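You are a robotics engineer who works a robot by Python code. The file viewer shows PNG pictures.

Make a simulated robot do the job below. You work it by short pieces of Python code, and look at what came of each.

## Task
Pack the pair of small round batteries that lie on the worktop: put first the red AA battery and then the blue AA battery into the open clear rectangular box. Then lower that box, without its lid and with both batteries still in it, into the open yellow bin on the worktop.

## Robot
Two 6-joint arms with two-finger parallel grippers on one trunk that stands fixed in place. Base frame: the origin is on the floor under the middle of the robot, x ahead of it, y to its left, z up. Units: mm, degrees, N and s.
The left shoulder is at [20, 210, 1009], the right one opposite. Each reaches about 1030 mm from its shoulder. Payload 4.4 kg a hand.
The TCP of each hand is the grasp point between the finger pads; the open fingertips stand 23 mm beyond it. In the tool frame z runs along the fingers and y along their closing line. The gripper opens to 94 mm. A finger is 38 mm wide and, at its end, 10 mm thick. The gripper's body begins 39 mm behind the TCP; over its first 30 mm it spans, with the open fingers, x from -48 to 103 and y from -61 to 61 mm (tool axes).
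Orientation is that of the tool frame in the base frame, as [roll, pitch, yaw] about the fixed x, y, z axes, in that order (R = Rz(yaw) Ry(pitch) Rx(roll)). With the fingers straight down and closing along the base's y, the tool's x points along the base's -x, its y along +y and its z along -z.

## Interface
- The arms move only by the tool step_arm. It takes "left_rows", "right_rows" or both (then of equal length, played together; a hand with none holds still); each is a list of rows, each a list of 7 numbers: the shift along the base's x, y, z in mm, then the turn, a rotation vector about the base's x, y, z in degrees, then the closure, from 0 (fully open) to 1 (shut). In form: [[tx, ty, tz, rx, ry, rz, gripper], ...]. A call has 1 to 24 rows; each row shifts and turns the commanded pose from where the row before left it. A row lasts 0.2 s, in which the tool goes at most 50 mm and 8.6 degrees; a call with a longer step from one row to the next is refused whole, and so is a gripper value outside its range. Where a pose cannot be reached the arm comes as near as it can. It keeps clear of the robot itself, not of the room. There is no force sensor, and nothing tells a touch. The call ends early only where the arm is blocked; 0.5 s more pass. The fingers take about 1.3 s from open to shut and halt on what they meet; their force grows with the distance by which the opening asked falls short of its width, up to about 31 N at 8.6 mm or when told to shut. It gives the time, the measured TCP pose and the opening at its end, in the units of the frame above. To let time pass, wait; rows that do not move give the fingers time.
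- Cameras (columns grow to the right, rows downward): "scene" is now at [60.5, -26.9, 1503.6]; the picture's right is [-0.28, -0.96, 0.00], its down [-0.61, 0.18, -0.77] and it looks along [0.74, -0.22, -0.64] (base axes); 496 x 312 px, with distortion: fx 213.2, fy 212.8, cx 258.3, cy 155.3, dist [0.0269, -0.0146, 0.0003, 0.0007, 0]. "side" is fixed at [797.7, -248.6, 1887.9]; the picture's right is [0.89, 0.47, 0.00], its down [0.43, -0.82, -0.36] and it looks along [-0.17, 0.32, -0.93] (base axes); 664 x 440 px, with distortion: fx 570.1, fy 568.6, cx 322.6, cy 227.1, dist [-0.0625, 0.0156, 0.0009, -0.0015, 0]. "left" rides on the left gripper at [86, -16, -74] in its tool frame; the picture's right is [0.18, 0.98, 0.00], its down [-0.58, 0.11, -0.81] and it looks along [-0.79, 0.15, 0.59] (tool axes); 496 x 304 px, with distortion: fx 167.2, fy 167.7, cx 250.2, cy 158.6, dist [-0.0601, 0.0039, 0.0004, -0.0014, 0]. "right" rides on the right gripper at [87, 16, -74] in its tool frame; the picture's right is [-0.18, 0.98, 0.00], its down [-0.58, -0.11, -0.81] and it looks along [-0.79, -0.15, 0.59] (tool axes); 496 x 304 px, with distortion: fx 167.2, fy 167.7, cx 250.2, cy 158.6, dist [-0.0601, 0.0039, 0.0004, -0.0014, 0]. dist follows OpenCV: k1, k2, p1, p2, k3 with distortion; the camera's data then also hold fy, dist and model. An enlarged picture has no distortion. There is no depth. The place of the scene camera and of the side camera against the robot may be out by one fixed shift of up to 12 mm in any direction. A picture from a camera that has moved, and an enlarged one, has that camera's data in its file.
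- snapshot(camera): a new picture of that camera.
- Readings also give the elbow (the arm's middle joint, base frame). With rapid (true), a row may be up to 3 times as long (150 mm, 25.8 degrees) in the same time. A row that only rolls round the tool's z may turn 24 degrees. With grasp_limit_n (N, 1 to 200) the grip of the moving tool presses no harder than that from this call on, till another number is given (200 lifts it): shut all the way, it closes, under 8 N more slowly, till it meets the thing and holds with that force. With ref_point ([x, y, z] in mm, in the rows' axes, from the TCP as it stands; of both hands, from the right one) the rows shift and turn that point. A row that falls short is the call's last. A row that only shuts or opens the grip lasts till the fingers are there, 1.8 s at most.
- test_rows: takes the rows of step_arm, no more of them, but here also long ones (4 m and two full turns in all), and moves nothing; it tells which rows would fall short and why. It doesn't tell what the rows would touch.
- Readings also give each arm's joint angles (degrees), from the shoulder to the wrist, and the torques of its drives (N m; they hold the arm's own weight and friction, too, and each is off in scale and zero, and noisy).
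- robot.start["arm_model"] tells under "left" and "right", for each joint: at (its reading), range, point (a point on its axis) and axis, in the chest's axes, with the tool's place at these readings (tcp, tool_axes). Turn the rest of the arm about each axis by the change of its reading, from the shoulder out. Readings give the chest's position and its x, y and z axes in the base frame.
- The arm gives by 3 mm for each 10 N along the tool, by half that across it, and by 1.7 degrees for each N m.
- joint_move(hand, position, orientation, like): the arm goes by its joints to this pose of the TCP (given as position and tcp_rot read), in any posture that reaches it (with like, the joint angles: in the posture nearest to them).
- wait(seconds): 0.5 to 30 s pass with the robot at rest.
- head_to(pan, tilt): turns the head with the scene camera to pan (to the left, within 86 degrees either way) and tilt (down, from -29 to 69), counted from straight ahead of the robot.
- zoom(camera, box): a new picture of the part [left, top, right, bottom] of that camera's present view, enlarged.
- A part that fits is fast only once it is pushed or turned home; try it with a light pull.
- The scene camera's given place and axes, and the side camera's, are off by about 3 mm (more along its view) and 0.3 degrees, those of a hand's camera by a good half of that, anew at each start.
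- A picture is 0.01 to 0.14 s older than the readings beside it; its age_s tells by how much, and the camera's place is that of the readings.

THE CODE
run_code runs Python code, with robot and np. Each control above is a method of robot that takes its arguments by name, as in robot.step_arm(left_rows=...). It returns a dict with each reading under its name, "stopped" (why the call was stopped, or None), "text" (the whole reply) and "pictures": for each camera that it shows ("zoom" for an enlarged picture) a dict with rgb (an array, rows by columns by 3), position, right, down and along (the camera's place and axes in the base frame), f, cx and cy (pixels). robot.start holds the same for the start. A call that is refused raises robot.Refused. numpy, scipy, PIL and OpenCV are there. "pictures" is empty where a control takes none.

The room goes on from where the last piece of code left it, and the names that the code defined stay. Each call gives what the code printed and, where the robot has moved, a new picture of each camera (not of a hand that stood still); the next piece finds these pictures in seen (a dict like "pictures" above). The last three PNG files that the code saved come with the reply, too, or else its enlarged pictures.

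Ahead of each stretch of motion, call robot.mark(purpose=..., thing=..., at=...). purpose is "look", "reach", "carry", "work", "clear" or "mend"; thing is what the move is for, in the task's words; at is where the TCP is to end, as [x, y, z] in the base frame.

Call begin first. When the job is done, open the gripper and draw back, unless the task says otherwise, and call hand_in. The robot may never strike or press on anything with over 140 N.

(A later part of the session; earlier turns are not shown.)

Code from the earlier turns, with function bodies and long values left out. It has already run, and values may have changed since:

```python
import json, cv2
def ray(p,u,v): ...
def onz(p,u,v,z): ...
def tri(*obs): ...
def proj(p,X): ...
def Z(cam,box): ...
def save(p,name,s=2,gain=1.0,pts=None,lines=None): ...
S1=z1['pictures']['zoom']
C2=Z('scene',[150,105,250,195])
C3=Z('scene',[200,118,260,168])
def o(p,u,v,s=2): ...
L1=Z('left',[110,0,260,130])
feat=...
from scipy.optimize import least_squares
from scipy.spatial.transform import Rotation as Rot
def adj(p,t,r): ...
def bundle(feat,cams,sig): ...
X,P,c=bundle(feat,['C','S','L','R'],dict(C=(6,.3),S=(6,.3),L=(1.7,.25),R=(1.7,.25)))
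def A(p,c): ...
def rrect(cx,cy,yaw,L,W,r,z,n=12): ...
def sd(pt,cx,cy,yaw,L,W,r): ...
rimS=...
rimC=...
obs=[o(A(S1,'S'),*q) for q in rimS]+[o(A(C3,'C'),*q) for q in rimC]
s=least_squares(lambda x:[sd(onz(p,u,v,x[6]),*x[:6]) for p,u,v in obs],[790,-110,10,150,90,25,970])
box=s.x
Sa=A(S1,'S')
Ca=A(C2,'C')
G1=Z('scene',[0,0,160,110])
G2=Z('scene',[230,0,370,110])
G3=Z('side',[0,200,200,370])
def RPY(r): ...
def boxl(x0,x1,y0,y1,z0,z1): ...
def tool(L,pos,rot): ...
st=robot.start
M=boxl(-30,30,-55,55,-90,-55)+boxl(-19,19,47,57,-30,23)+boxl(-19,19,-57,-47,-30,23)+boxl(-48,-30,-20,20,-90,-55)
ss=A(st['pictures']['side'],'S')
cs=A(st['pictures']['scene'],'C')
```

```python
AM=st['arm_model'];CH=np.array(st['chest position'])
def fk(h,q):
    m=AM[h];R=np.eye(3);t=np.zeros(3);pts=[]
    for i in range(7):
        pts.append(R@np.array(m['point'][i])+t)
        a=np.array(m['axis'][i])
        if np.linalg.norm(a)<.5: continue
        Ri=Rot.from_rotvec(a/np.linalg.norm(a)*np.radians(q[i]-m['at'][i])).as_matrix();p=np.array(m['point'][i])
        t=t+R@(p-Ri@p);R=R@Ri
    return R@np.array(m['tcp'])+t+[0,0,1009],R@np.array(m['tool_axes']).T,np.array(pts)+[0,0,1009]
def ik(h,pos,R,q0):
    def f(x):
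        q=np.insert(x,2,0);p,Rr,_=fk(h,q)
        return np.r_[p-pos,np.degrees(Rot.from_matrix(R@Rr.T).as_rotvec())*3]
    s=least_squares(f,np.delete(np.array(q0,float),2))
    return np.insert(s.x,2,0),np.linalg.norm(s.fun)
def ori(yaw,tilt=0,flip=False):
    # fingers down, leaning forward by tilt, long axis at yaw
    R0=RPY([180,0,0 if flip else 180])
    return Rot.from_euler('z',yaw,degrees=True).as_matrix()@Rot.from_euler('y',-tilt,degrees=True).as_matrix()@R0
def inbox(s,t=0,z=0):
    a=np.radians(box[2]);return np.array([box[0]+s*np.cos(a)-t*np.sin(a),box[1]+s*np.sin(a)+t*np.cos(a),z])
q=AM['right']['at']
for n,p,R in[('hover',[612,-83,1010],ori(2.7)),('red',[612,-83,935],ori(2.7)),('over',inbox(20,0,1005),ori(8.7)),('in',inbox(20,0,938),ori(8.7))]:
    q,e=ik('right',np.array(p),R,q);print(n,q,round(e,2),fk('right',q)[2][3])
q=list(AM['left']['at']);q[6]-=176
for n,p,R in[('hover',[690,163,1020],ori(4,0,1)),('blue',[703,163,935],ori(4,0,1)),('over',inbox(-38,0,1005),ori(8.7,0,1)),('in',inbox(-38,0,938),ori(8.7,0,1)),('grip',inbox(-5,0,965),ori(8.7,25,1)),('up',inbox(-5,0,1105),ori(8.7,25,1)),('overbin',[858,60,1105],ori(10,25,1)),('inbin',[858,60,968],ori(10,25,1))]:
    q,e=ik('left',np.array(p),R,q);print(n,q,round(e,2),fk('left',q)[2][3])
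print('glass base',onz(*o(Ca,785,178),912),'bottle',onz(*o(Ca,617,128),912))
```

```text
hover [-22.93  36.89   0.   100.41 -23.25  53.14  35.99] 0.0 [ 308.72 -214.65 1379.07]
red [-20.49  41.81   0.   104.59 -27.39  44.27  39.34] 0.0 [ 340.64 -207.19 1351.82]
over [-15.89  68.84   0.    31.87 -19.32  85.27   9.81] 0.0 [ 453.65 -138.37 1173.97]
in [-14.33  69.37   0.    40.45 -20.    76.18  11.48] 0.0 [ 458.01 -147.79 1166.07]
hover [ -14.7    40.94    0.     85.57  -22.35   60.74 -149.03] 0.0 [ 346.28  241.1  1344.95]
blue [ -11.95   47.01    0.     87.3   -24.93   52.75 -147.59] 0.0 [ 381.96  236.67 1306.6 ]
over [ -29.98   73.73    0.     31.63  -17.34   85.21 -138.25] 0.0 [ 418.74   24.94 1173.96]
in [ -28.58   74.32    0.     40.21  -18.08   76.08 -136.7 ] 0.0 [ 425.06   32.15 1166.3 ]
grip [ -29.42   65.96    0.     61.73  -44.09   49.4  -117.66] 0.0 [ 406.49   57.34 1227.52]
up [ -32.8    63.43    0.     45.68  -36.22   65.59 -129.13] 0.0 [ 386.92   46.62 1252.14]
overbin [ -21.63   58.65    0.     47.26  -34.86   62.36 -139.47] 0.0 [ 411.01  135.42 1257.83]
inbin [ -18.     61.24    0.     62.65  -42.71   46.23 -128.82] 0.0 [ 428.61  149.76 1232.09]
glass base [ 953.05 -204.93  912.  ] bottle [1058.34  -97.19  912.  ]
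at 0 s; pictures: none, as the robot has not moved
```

```python
from scipy.interpolate import PchipInterpolator
from scipy.spatial.transform import Slerp
cmd={h:dict(p=np.array(st[h+'_position'],float),R=RPY(st[h+'_tcp_rot']),g=0.0) for h in('left','right')}
def G(w): return float(np.clip(1-w/94,0,1))
def plan(h,wps,v=42,w=8.0,n=None):
    # wps: (pos,R or None,grip or None); smooth path with eased ends
    c=cmd[h];Ps=[c['p']];Rs=[c['R']];gs=[c['g']]
    for p,R,g in wps:
        Ps.append(np.array(p,float));Rs.append(Rs[-1] if R is None else R);gs.append(gs[-1] if g is None else g)
    Ps=np.array(Ps)
    d=[max(np.linalg.norm(Ps[i+1]-Ps[i])/v,np.degrees(Rot.from_matrix(Rs[i+1]@Rs[i].T).magnitude())/w,.3) for i in range(len(wps))]
    T=np.r_[0,np.cumsum(d)]
    fp=PchipInterpolator(T,Ps) if len(T)>2 else (lambda t:Ps[0]+np.outer(t/T[-1],Ps[1]-Ps[0]))
    sl=Slerp(T,Rot.from_matrix(Rs))
    n=n or int(np.ceil(T[-1]+1.2))
    while True:
        wt=np.ones(n)
        if n>=3: wt[0]=.55;wt[-1]=.35
        if n>=6: wt[-2]=.75
        t=np.clip(np.r_[0,np.cumsum(wt)]/wt.sum()*T[-1],0,T[-1])
        pp=fp(t);rr=sl(t);gg=np.interp(t,T,gs)
        dp=np.diff(pp,axis=0);dr=np.degrees((rr[1:]*rr[:-1].inv()).as_rotvec())
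        if np.linalg.norm(dp,axis=1).max()<49.5 and np.linalg.norm(dr,axis=1).max()<8.5: break
        n+=1
    return np.c_[dp,dr,gg[1:]].tolist(),dict(p=Ps[-1],R=Rs[-1],g=gs[-1]),pp
def show(r,h):
    print(h,r[h+'_position'],r[h+'_tcp_rot'],'w',r[h+'_gripper_width'],'stopped',r['stopped'],'t',r['time_s'],'cmd',cmd[h]['p'],'tq',r[h+'_joint torques'])
def go(h,wps,v=42,w=8.0,n=None,**kw):
    global last
    rows,end,_=plan(h,wps,v,w,n)
    for i in range(0,len(rows),24):
        last=robot.step_arm(**{h+'_rows':rows[i:i+24]},**kw)
        if last['stopped']: print(last['text']);raise RuntimeError('stopped')
    cmd[h]=end;show(last,h);return last
def grip(h,g,**kw):
    global last
    last=robot.step_arm(**{h+'_rows':[[0,0,0,0,0,0,g]]},**kw);cmd[h]['g']=g;show(last,h);return last
wp=[([600,-98,1090],ori(2.7),G(48)),([612,-83,990],None,G(40))]
rows,_,pp=plan('right',wp);print(len(rows),robot.test_rows(right_rows=rows)['text'])
robot.mark(purpose='reach',thing='red AA battery',at=[612,-83,935])
r=go('right',wp)
R2=Z('right',[150,20,350,170]);save(R2,'a.png',2,1.3,pts=[[586.4,-84,917.5],[637.6,-81.6,917.5]])
```

```text
11 every row is in reach
right [612.1, -82.1, 988.9] [-179.9, -0.1, -177.1] w 40.0 stopped None t 2.9 cmd [612. -83. 990.] tq [-8.97, -27.88, 0.06, -8.45, -1.04, -0.02, -0.02]
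at 3 s; pictures: scene, right, side, a.png
```

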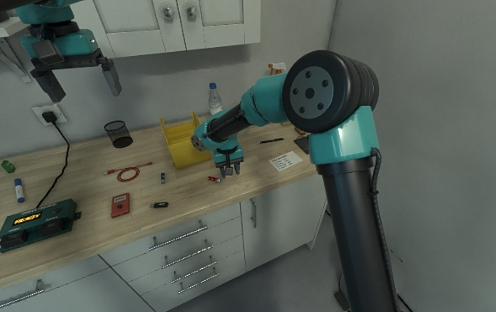

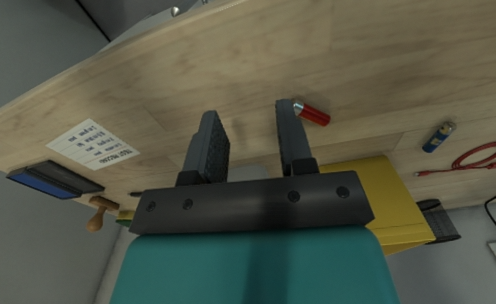

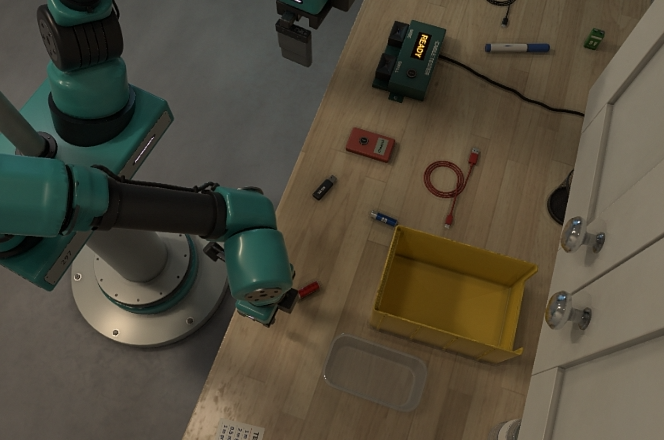

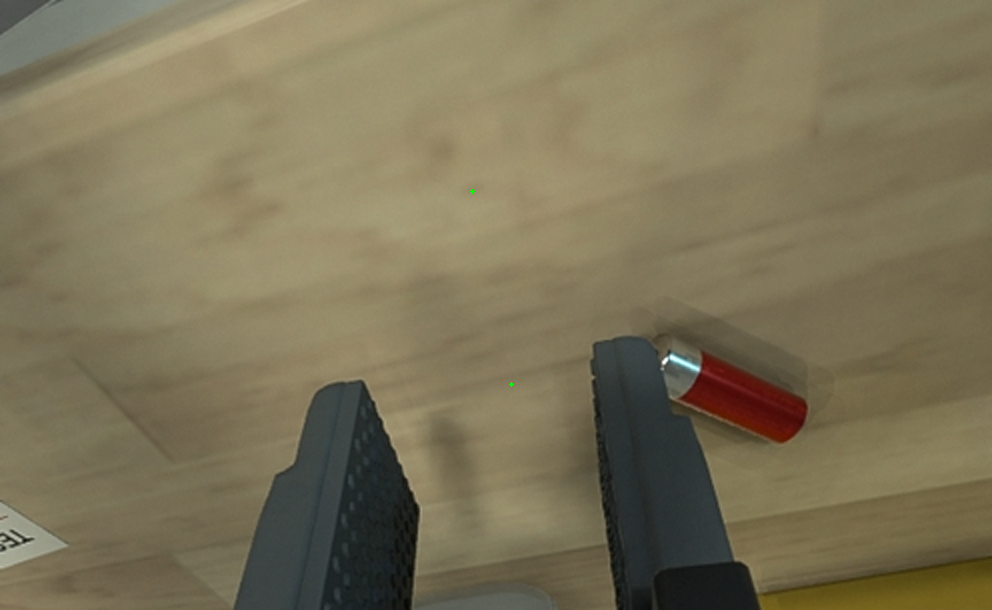

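```python
Ra=Z('right',[265,80,355,140]);Sa2=Z('side',[270,260,360,320]);Ca2=Z('scene',[190,160,240,195])
import time;time.sleep(1.0)
Rb=Z('right',[265,80,355,140])
print(np.abs(Ra['rgb'].astype(float)-Rb['rgb']).mean())
save(Rb,'a.png',2,1.3);save(Sa2,'b.png',1,1.6);save(Ca2,'c.png',2,1.3)
def redc(p):
    a=p['rgb'].astype(float);m=(a[...,0]>2.2*a[...,1])&(a[...,0]>40);y,x=np.nonzero(m);return x.mean(),y.mean(),len(x)
print(redc(Ra),redc(Rb))
```

```text
5.99672131147541
(np.float64(266.46890737902345), np.float64(185.21545872564047), 9134) (np.float64(266.4578895355221), np.float64(185.2684747996047), 9107)
at 3 s; pictures: a.png, b.png, c.png
```

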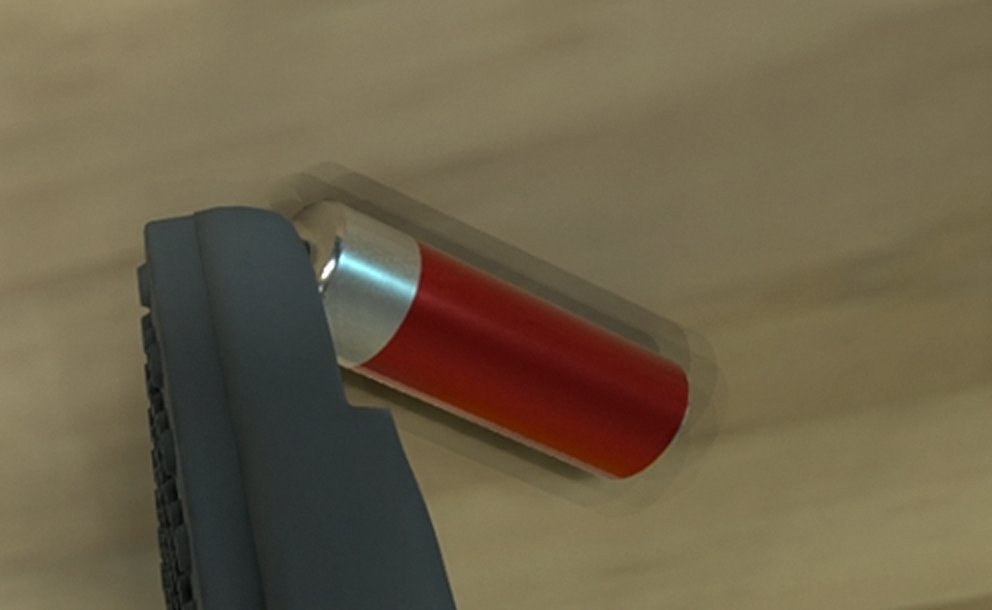

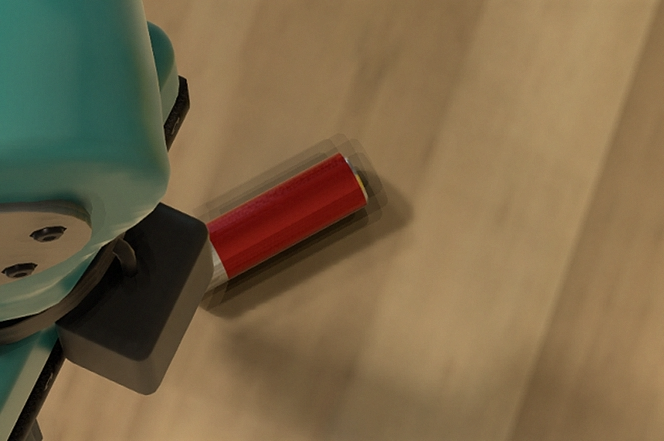

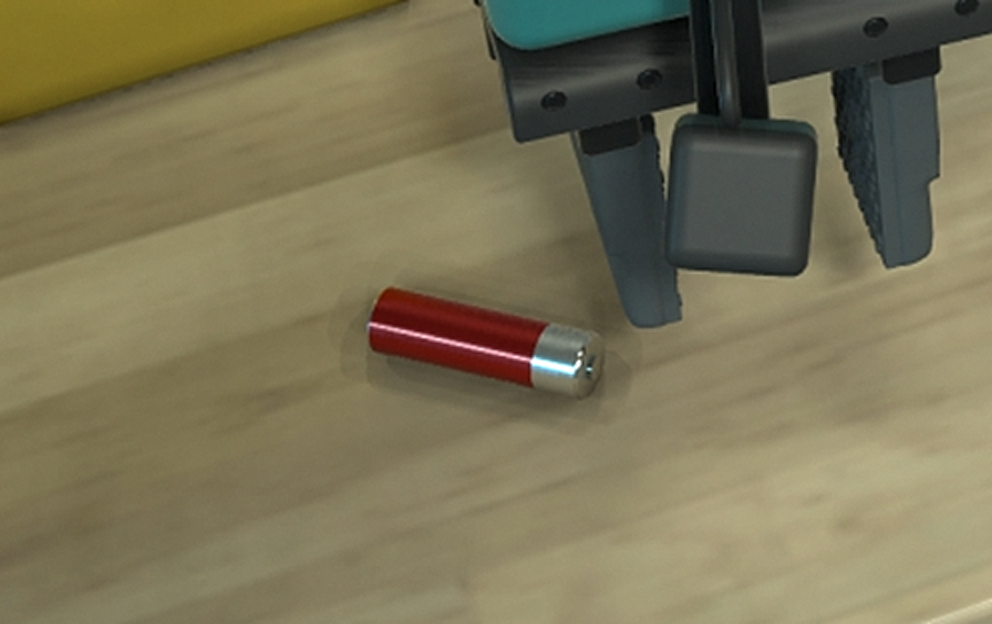

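```python
feat['r1']=dict(R=o(Rb,387,305),S=o(Sa2,217,251,1),C=o(Ca2,540,354.5))
feat['r2']=dict(R=o(Rb,646,420),S=o(Sa2,354.5,179.5,1),C=o(Ca2,383,319))
for k in('r1','r2'):
    f=feat[k];print(k,tri(f['R'],(A(f['S'][0],'S'),)+f['S'][1:],(A(f['C'][0],'C'),)+f['C'][1:]),[onz(A(p,c) if c!='R' else p,u,v,917.3) for c,(p,u,v) in f.items()])
# diameter check from the hand camera
a=ray(*o(Rb,419,243))[1];b=ray(*o(Rb,355,368))[1];p1=onz(*o(Rb,387,305),917.3)
print('dia',np.linalg.norm(p1-Rb['position'])*np.arccos(a@b))
Rc=Z('right',[400,100,496,190]);Rd=Z('right',[30,100,160,190])
save(Rc,'a.png',2,1.4,pts=[[683.2,161.1,917.5],[733.6,164.9,917.5],X['plug']])
save(R2,'b.png',2,1.3,lines=tool(boxl(-19,19,20,30,-30,23)+boxl(-19,19,-30,-20,-30,23),r['right_position'],r['right_tcp_rot']))
print(R2['position'],R2['along'])
```

```text
r1 (array([638.6, -35.1, 919.2]), [1.7, 1.2, 0.8]) [array([641.14, -32.9 , 917.3 ]), array([638.36, -35.84, 917.3 ]), array([639.5 , -35.41, 917.3 ])]
r2 (array([659.2,  -4.1, 918.8]), [1.7, 1.2, 0.9]) [array([661.44,  -1.43, 917.3 ]), array([659.39,  -4.81, 917.3 ]), array([659.72,  -4.52, 917.3 ])]
dia 14.060699393365613
[ 525.2  -70.5 1062.9] [ 0.8  -0.11 -0.59]
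at 3 s; pictures: a.png, b.png
```

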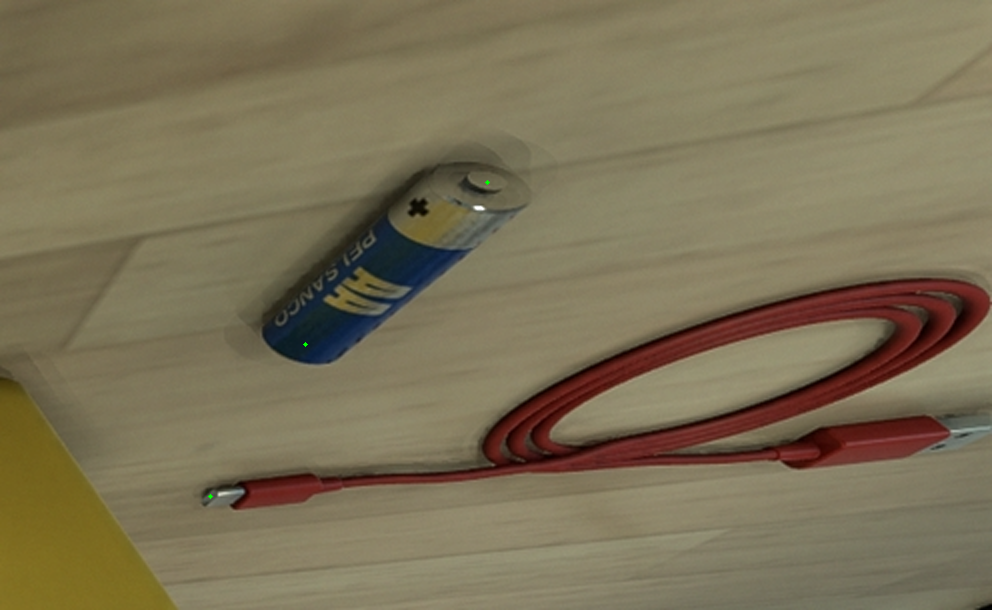

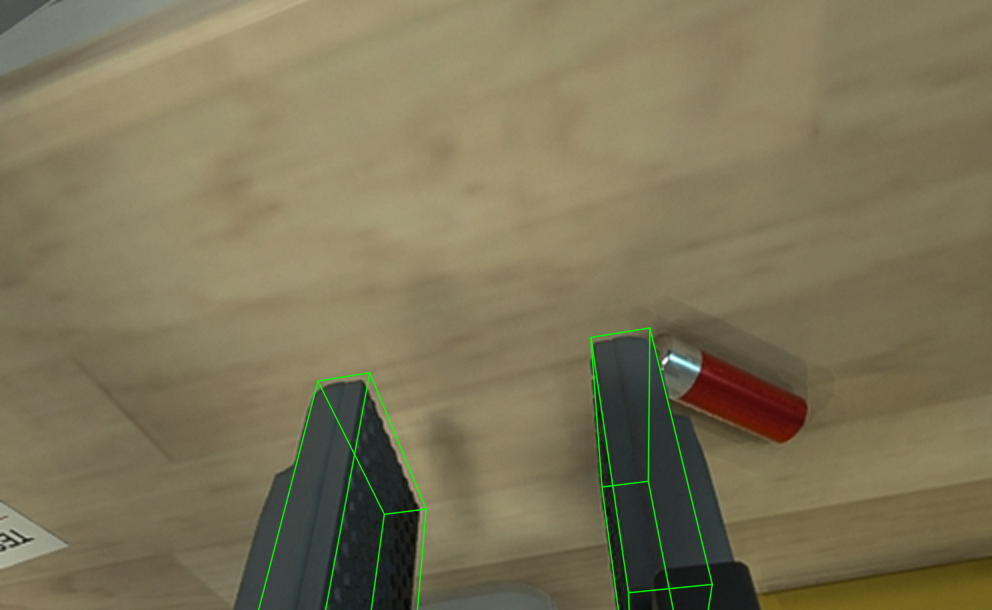

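```python
robot.mark(purpose='reach',thing='red AA battery',at=[646,-24.5,936])
r=go('right',[([644,-28,978],ori(52),None),([646,-24.8,962],ori(56.5),None)])
R3=Z('right',[190,60,330,170])
d=np.array([np.cos(np.radians(56.5)),np.sin(np.radians(56.5)),0]);c=np.array([646.2,-24.4,917.5])
save(R3,'a.png',2,1.3,pts=[c-25*d,c+25*d,c-12*d])
```

```text
right [647.4, -24.9, 961.2] [179.9, 0.0, -123.5] w 40.0 stopped None t 4.8 cmd [646.  -24.8 962. ] tq [-10.18, -29.81, 0.04, -8.48, -1.11, -0.13, -0.05]
at 5 s; pictures: scene, right, side, a.png
```

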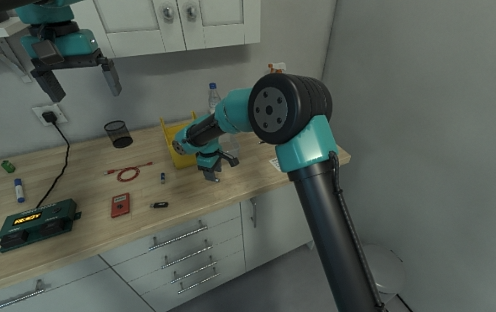

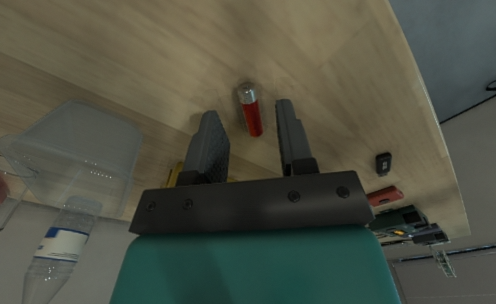

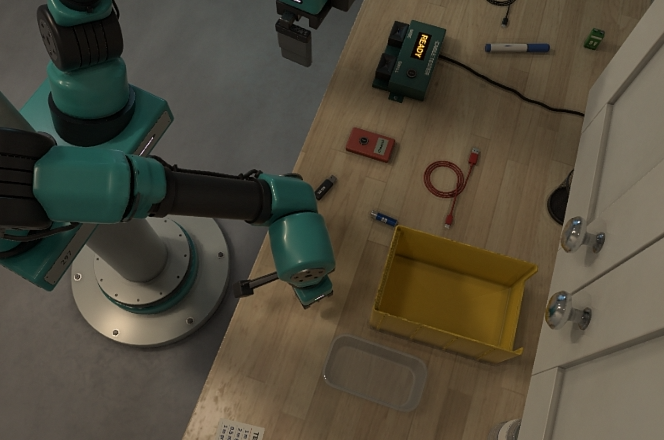

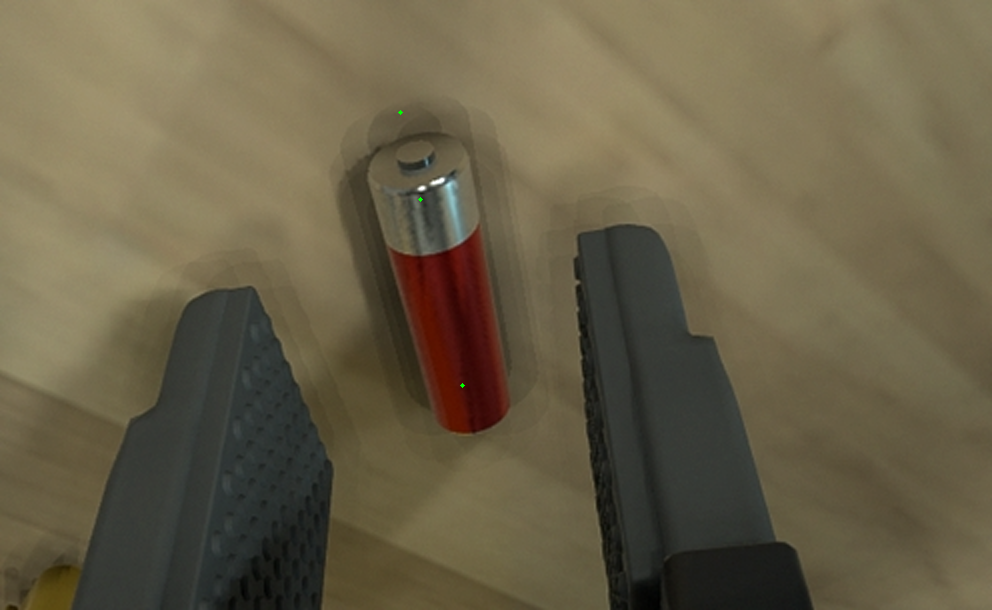

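```python
print(tri(o(Rb,387,305),o(R3,434.5,235.5)),tri(o(Rb,646,420),o(R3,473.5,410)))
a=ray(*o(R3,389,245))[1];b=ray(*o(R3,480,226))[1]
for z in(917.5,920,922):
    p1=onz(*o(R3,434.5,235.5),z);p0=onz(*o(R3,415,152),z);p2=onz(*o(R3,473.5,410),z)
    v=p1-R3['position'];print(z,'dia',np.linalg.norm(v)*np.arccos(a@b),'len',np.linalg.norm(p2-p0),p0,p1,p2)
# table features seen by hand camera in several poses
R4=Z('right',[0,0,496,304]);save(R4,'a.png',2,1.3)
R5=Z('right',[355,135,415,215]);save(R5,'b.png',2,1.5)
```

```text
(array([638.3, -32.9, 922.9]), [1.8, 1.8]) (array([658.1,  -2.8, 922.6]), [1.4, 1.4])
917.5 dia 13.921005965847385 len 50.70021422586075 [634.94 -39.92 917.5 ] [642.26 -28.6  917.5 ] [662.74   2.48 917.5 ]
920 dia 13.625317648815791 len 49.623319276288484 [633.89 -40.9  920.  ] [641.06 -29.82 920.  ] [661.11   0.6  920.  ]
922 dia 13.38876699519052 len 48.76180331663065 [633.06 -41.69 922.  ] [640.1 -30.8 922. ] [659.8   -0.91 922.  ]
at 5 s; pictures: a.png, b.png
```

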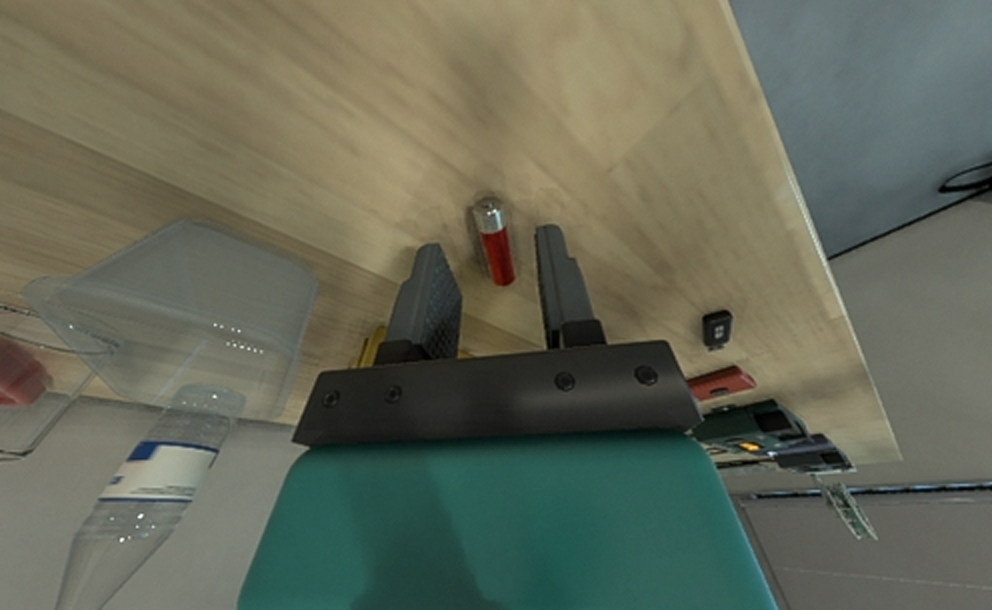

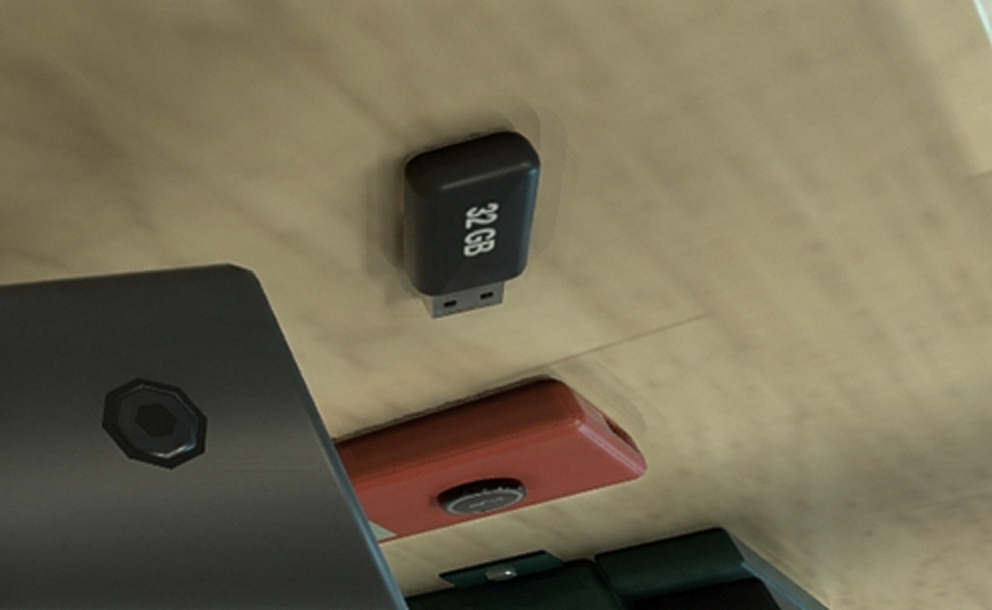

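```python
robot.mark(purpose='reach',thing='red AA battery',at=[647,-22,936])
r=go('right',[([646.3,-22.3,936.8],None,G(32))],n=3)
r=grip('right',1.0,grasp_limit_n=20)
R6=Z('right',[190,60,330,170]);save(R6,'a.png',2,1.3)
```

```text
right [646.8, -21.4, 939.1] [179.9, -0.1, -123.5] w 32.0 stopped None t 5.8 cmd [646.3 -22.3 936.8] tq [-9.7, -30.46, 0.2, -8.64, -1.08, -0.1, -0.05]
right [646.9, -21.4, 938.9] [179.9, -0.1, -123.5] w 13.3 stopped None t 7.0 cmd [646.3 -22.3 936.8] tq [-9.54, -31.02, -0.18, -8.87, -1.02, 0.03, -0.07]
at 7 s; pictures: scene, right, side, a.png
```

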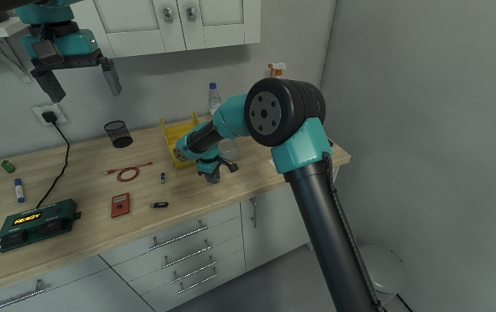

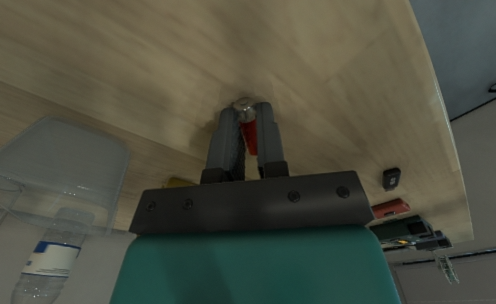

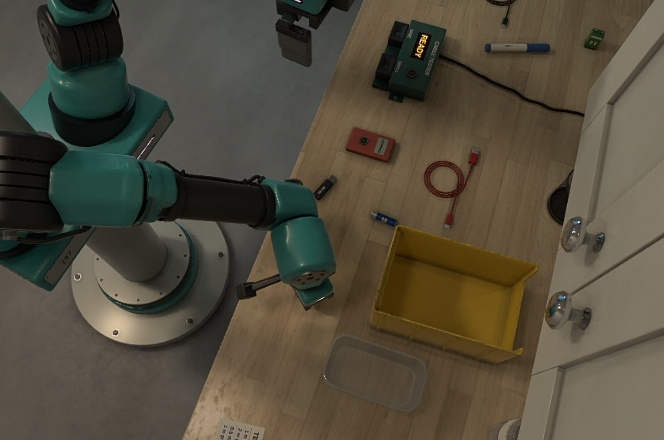

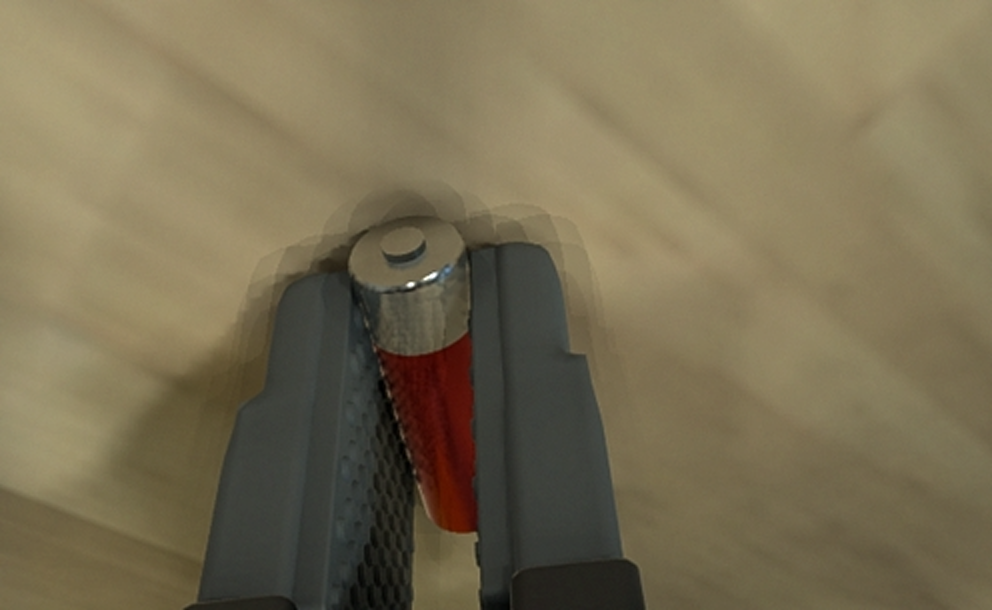

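```python
print(tri(o(R3,415,152),o(R6,403,241)),tri(o(R3,434.5,235.5),o(R6,423,340)))
a=ray(*o(R6,349,263))[1];b=ray(*o(R6,467,246))[1]
for z in(917.5,920,922):
    p1=onz(*o(R6,408,254),z);print(z,np.linalg.norm(p1-R6['position'])*np.arccos(a@b),p1)
a=ray(*o(R3,368,172))[1];b=ray(*o(R3,469,154))[1]
for z in(917.5,920,922):
    p1=onz(*o(R3,418.5,163),z);print(z,np.linalg.norm(p1-R3['position'])*np.arccos(a@b),p1)
# table height from wood texture between the two hand-camera views (pure descent)
def ortho(p,z,x0,x1,y0,y1,s=2):
    xs,ys=np.meshgrid(np.arange(x0,x1,1/s),np.arange(y0,y1,1/s));q=proj(p,np.c_[xs.ravel(),ys.ravel(),np.full(xs.size,z)]).astype(np.float32)
    return cv2.remap(cv2.cvtColor(p['rgb'],cv2.COLOR_RGB2GRAY).astype(np.float32),q[:,0].reshape(xs.shape),q[:,1].reshape(xs.shape),cv2.INTER_LINEAR)
R7=Z('right',[0,0,496,304])
def hp(a): return cv2.GaussianBlur(a,(0,0),2)-cv2.GaussianBlur(a,(0,0),10)
for z in range(904,922,2):
    print(z,[round(float(np.corrcoef(hp(ortho(R4,z,*b)).ravel(),hp(ortho(R7,z,*b)).ravel())[0,1]),3) for b in[(690,730,-160,-70),(560,600,-20,50),(640,690,-150,-90)]])
```

```text
(array([643. , -31.2, 897.1]), [0.8, 0.8]) (array([643.1, -26.7, 914.8]), [0.8, 0.8])
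917.5 14.389951102281893 [632.87 -38.39 917.5 ]
920 14.002708069389488 [631.55 -39.6  920.  ]
922 13.69291364307556 [630.5  -40.57 922.  ]
917.5 14.306342004611778 [635.74 -38.44 917.5 ]
920 14.002468979874914 [634.68 -39.45 920.  ]
922 13.759370560085417 [633.83 -40.26 922.  ]
904 [0.685, 0.85, 0.958]
906 [0.656, 0.837, 0.956]
908 [0.65, 0.826, 0.952]
910 [0.554, 0.815, 0.947]
912 [0.436, 0.802, 0.941]
914 [0.292, 0.79, 0.936]
916 [0.135, 0.771, 0.932]
918 [-0.019, 0.748, 0.926]
920 [-0.095, 0.711, 0.919]
at 7 s; pictures: 031_zoom.png
```

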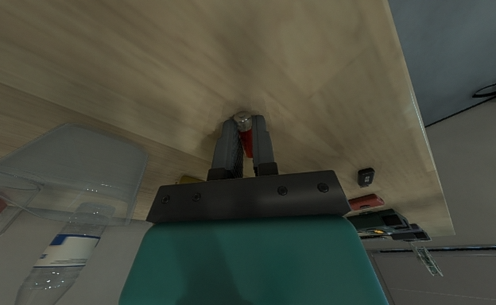

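```python
wp=[([649,-27,975],ori(54),None),([700,-90,1016],ori(25),None),(inbox(-40,0,1016),ori(8.7),None),(inbox(20,0,1004),None,None)]
rows,_,pp=plan('right',wp,v=36);print(len(rows),robot.test_rows(right_rows=rows)['text']);print(pp)
robot.mark(purpose='carry',thing='red AA battery',at=inbox(20,0,941).tolist())
r=go('right',wp,v=36)
R8=Z('right',[130,10,370,200]);save(R8,'a.png',2,1.3,lines=[rrect(*box)])
```

```text
10 every row is in reach
[[ 646.3   -22.3   936.8 ]
 [ 647.16  -24.02  959.11]
 [ 651.49  -31.36  983.38]
 [ 661.57  -48.29  999.2 ]
 [ 676.78  -69.4  1010.54]
 [ 695.6   -87.28 1015.81]
 [ 722.52  -99.29 1016.  ]
 [ 760.53 -108.09 1016.  ]
 [ 795.66 -107.96 1013.87]
 [ 821.45 -103.48 1007.52]
 [ 833.49  -99.96 1004.  ]]
right [833.1, -99.9, 1003.6] [179.8, -0.1, -171.3] w 13.3 stopped None t 9.5 cmd [ 833.49  -99.96 1004.  ] tq [-13.1, -40.45, 0.05, -10.21, -1.29, 0.09, -0.13]
at 9 s; pictures: scene, right, side, a.png
```

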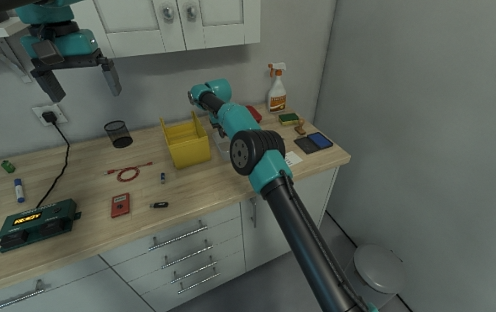

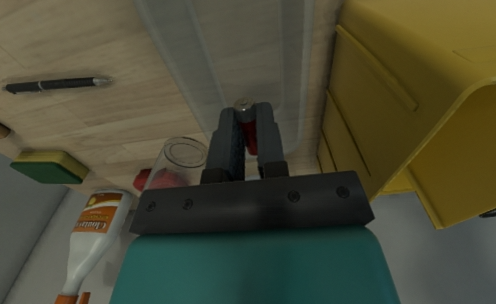

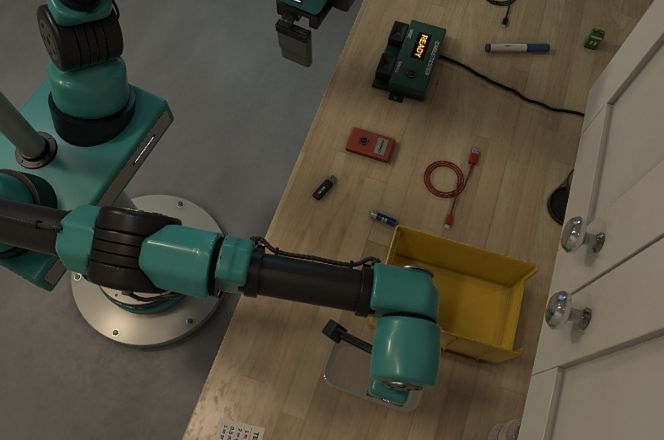

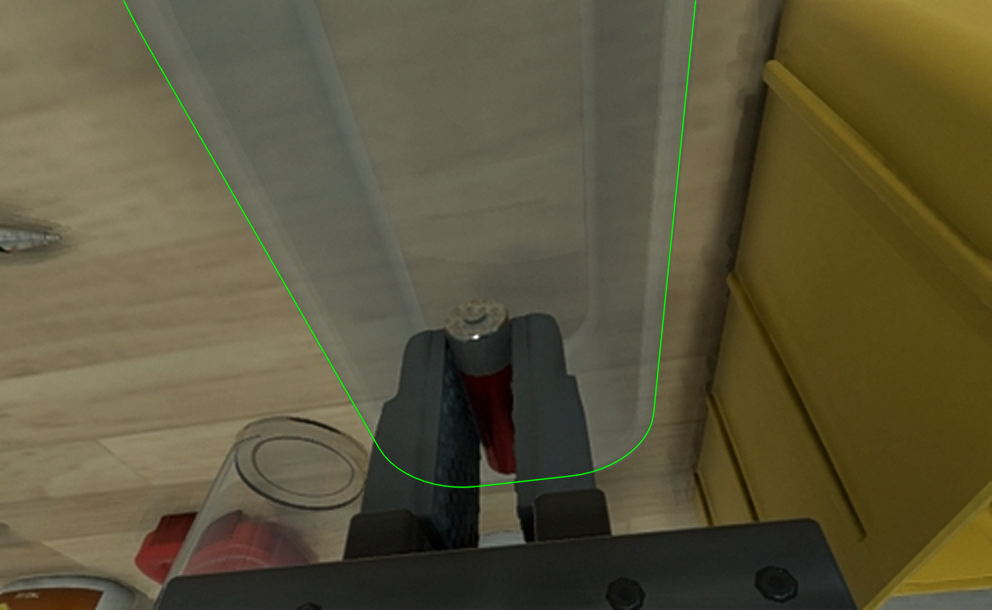

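```python
R9=Z('right',[100,0,350,160])
robot.mark(purpose='carry',thing='red AA battery',at=inbox(20,0,940.5).tolist())
r=go('right',[(inbox(20,0,940.5),None,None)],v=22)
R10=Z('right',[130,10,370,200]);save(R10,'a.png',2,1.3,lines=[rrect(*box)])
```

```text
right [832.6, -100.9, 940.9] [179.9, -0.1, -171.3] w 13.3 stopped None t 10.7 cmd [833.49 -99.96 940.5 ] tq [-11.51, -37.9, 0.26, -9.17, -1.08, 0.08, -0.11]
at 11 s; pictures: scene, right, side, a.png
```

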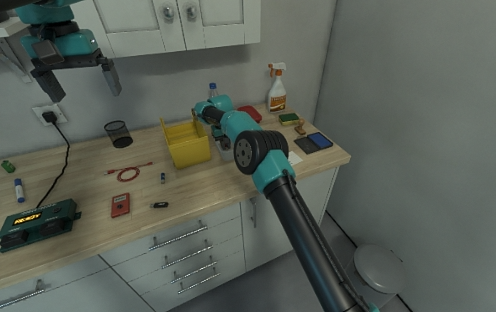

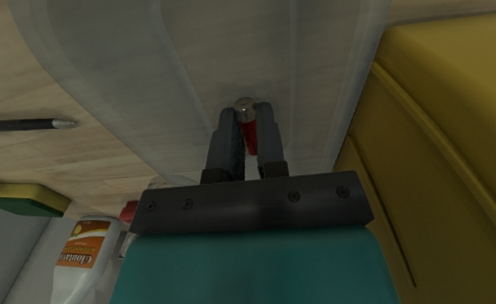

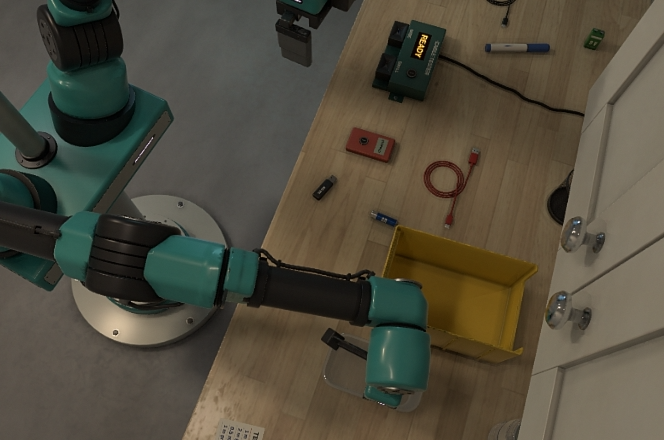

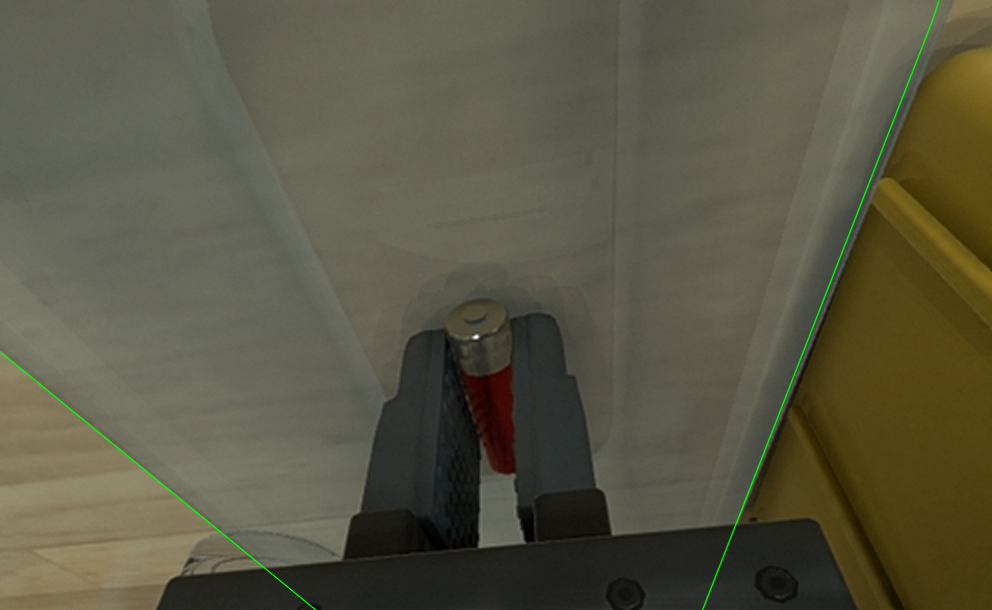

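```python
robot.mark(purpose='clear',thing='red AA battery',at=[590,-330,1110])
r=grip('right',G(26))
wp=[(inbox(20,0,985),None,None),(inbox(5,-4,1022),None,None),([720,-190,1080],None,None),([590,-330,1110],ori(0),None)]
rows,_,pp=plan('right',wp);print(pp)
r=go('right',wp)
S3=Z('side',[300,190,560,430]);save(A(S3,'S'),'a.png',2,1.5,lines=[rrect(*box)],pts=[[683.2,161.1,917.5],[733.6,164.9,917.5]])
```

```text
right [831.8, -100.1, 937.7] [179.9, -0.1, -171.3] w 26.3 stopped None t 11.3 cmd [833.49 -99.96 940.5 ] tq [-12.99, -40.49, -0.06, -10.34, -1.32, -0.02, -0.06]
[[ 833.49  -99.96  940.5 ]
 [ 833.49  -99.96  962.66]
 [ 829.95 -101.39 1001.85]
 [ 811.28 -110.87 1031.35]
 [ 785.65 -130.5  1051.12]
 [ 755.44 -157.04 1066.57]
 [ 725.51 -184.81 1078.12]
 [ 698.41 -210.81 1087.18]
 [ 671.62 -237.95 1095.55]
 [ 645.05 -266.33 1102.6 ]
 [ 618.7  -295.96 1107.63]
 [ 599.1  -319.01 1109.66]
 [ 590.   -330.   1110.  ]]
right [590.4, -328.8, 1110.9] [179.8, 0.3, -179.9] w 26.3 stopped None t 14.1 cmd [ 590. -330. 1110.] tq [-8.1, -23.06, -0.19, -10.04, -1.26, 0.07, -0.04]
at 14 s; pictures: scene, right, side, a.png
```

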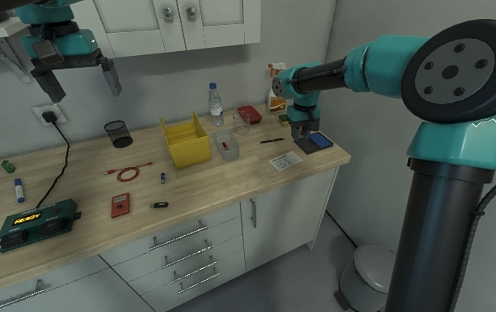

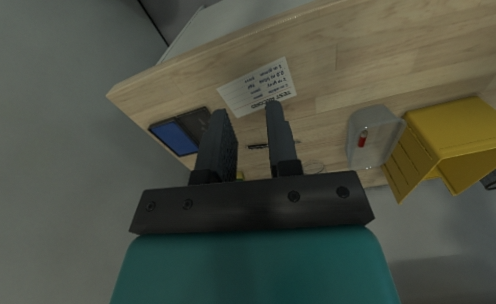

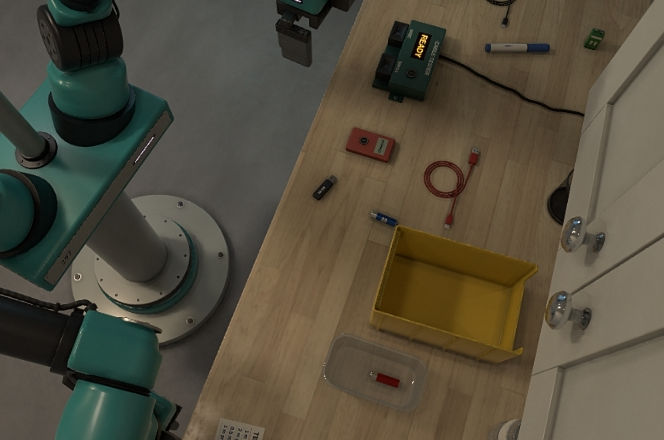

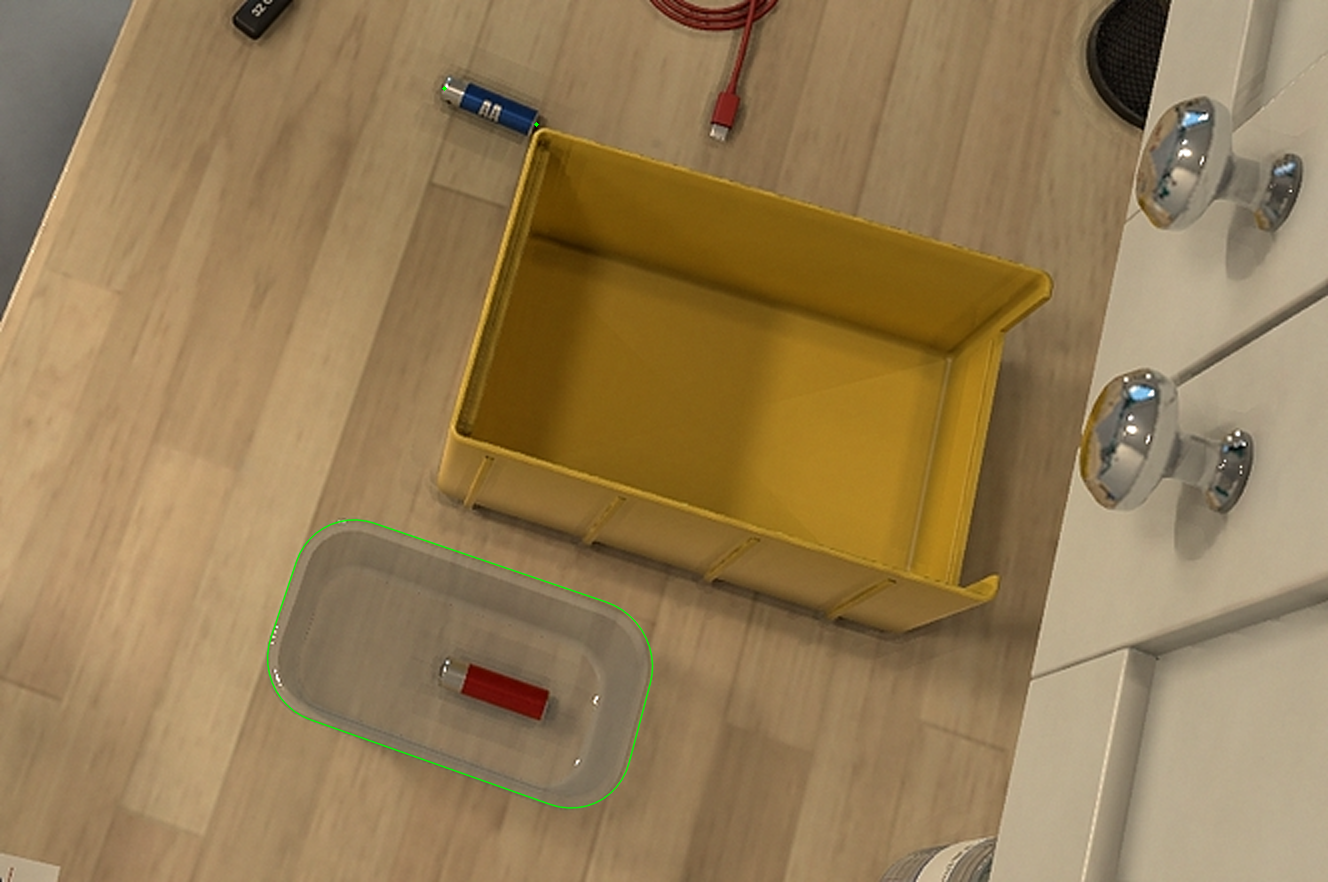

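```python
wp=[([640,178,1190],ori(-88),G(65)),([698,164,1030],ori(-165),G(42)),([704,162.7,968],ori(4.3,0,True),G(36))]
rows,_,pp=plan('left',wp,w=8.4);print(len(rows),robot.test_rows(left_rows=rows[:24])['text'])
robot.mark(purpose='reach',thing='blue AA battery',at=[704,163,937])
r=go('left',wp,w=8.4);print(r['left_joint angles'])
L2=Z('left',[180,50,320,160]);save(L2,'a.png',2,1.3,pts=[[683.2,161.1,917.5],[733.6,164.9,917.5]],lines=tool(boxl(-19,19,18,28,-30,23)+boxl(-19,19,-28,-18,-30,23),r['left_position'],r['left_tcp_rot']))
```

```text
23 every row is in reach
left [702.7, 164.3, 966.7] [180.0, 0.2, 4.1] w 36.0 stopped None t 19.4 cmd [704.  162.7 968. ] tq [-10.35, -29.42, 0.74, -8.35, -0.84, 0.44, 0.33]
[-12.8, 45.2, 0.0, 85.6, -23.6, 56.4, -148.7]
at 19 s; pictures: scene, left, side, a.png
```

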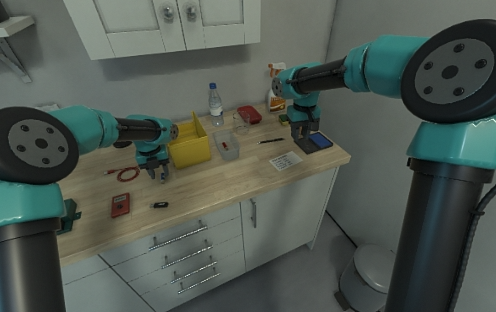

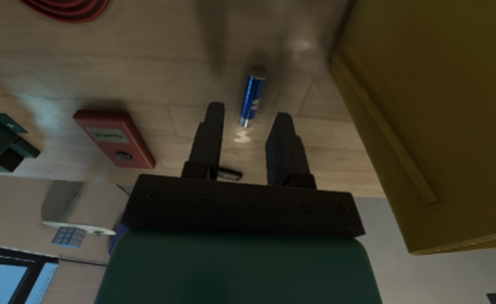

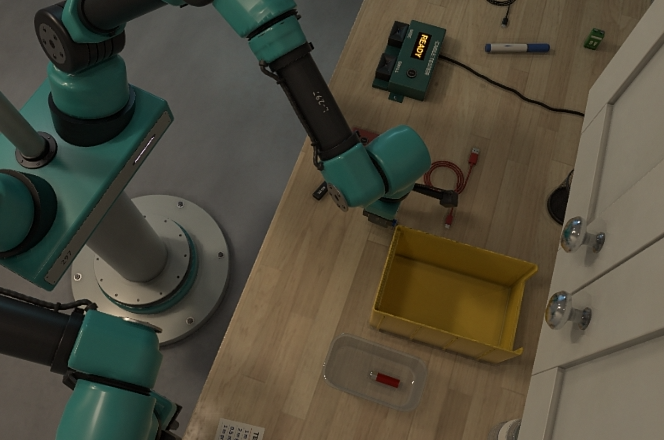

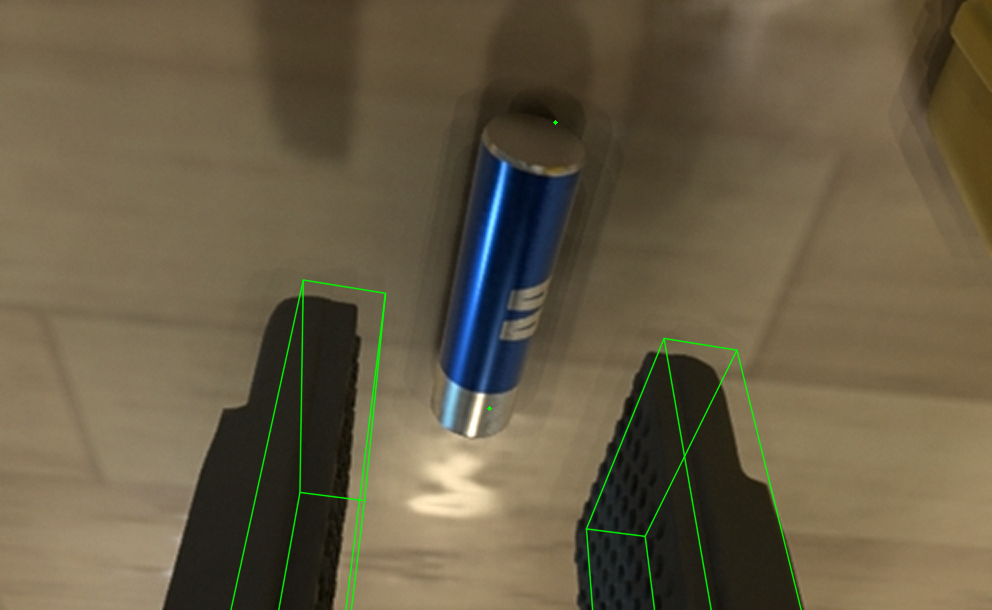

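```python
L2r=r;L3=Z('left',[0,0,496,304]);L2raw=robot.snapshot(camera='left')['pictures']['left']
robot.mark(purpose='reach',thing='blue AA battery',at=[704,163,937])
r=go('left',[([704.8,162.0,937.5],None,G(30))],n=3)
r=grip('left',1.0,grasp_limit_n=20)
L4=Z('left',[180,50,320,160]);L4r=r;save(L4,'a.png',2,1.5)
```

```text
left [704.7, 164.4, 936.2] [-179.9, 0.2, 4.1] w 34.0 stopped None t 20.7 cmd [704.8 162.  937.5] tq [-11.04, -29.31, 0.24, -8.15, -0.93, 0.53, 0.38]
left [704.7, 164.4, 936.1] [-179.9, 0.2, 4.0] w 13.0 stopped None t 21.9 cmd [704.8 162.  937.5] tq [-10.76, -30.38, 0.61, -8.68, -0.85, 0.57, 0.31]
at 22 s; pictures: scene, left, side, a.png
```

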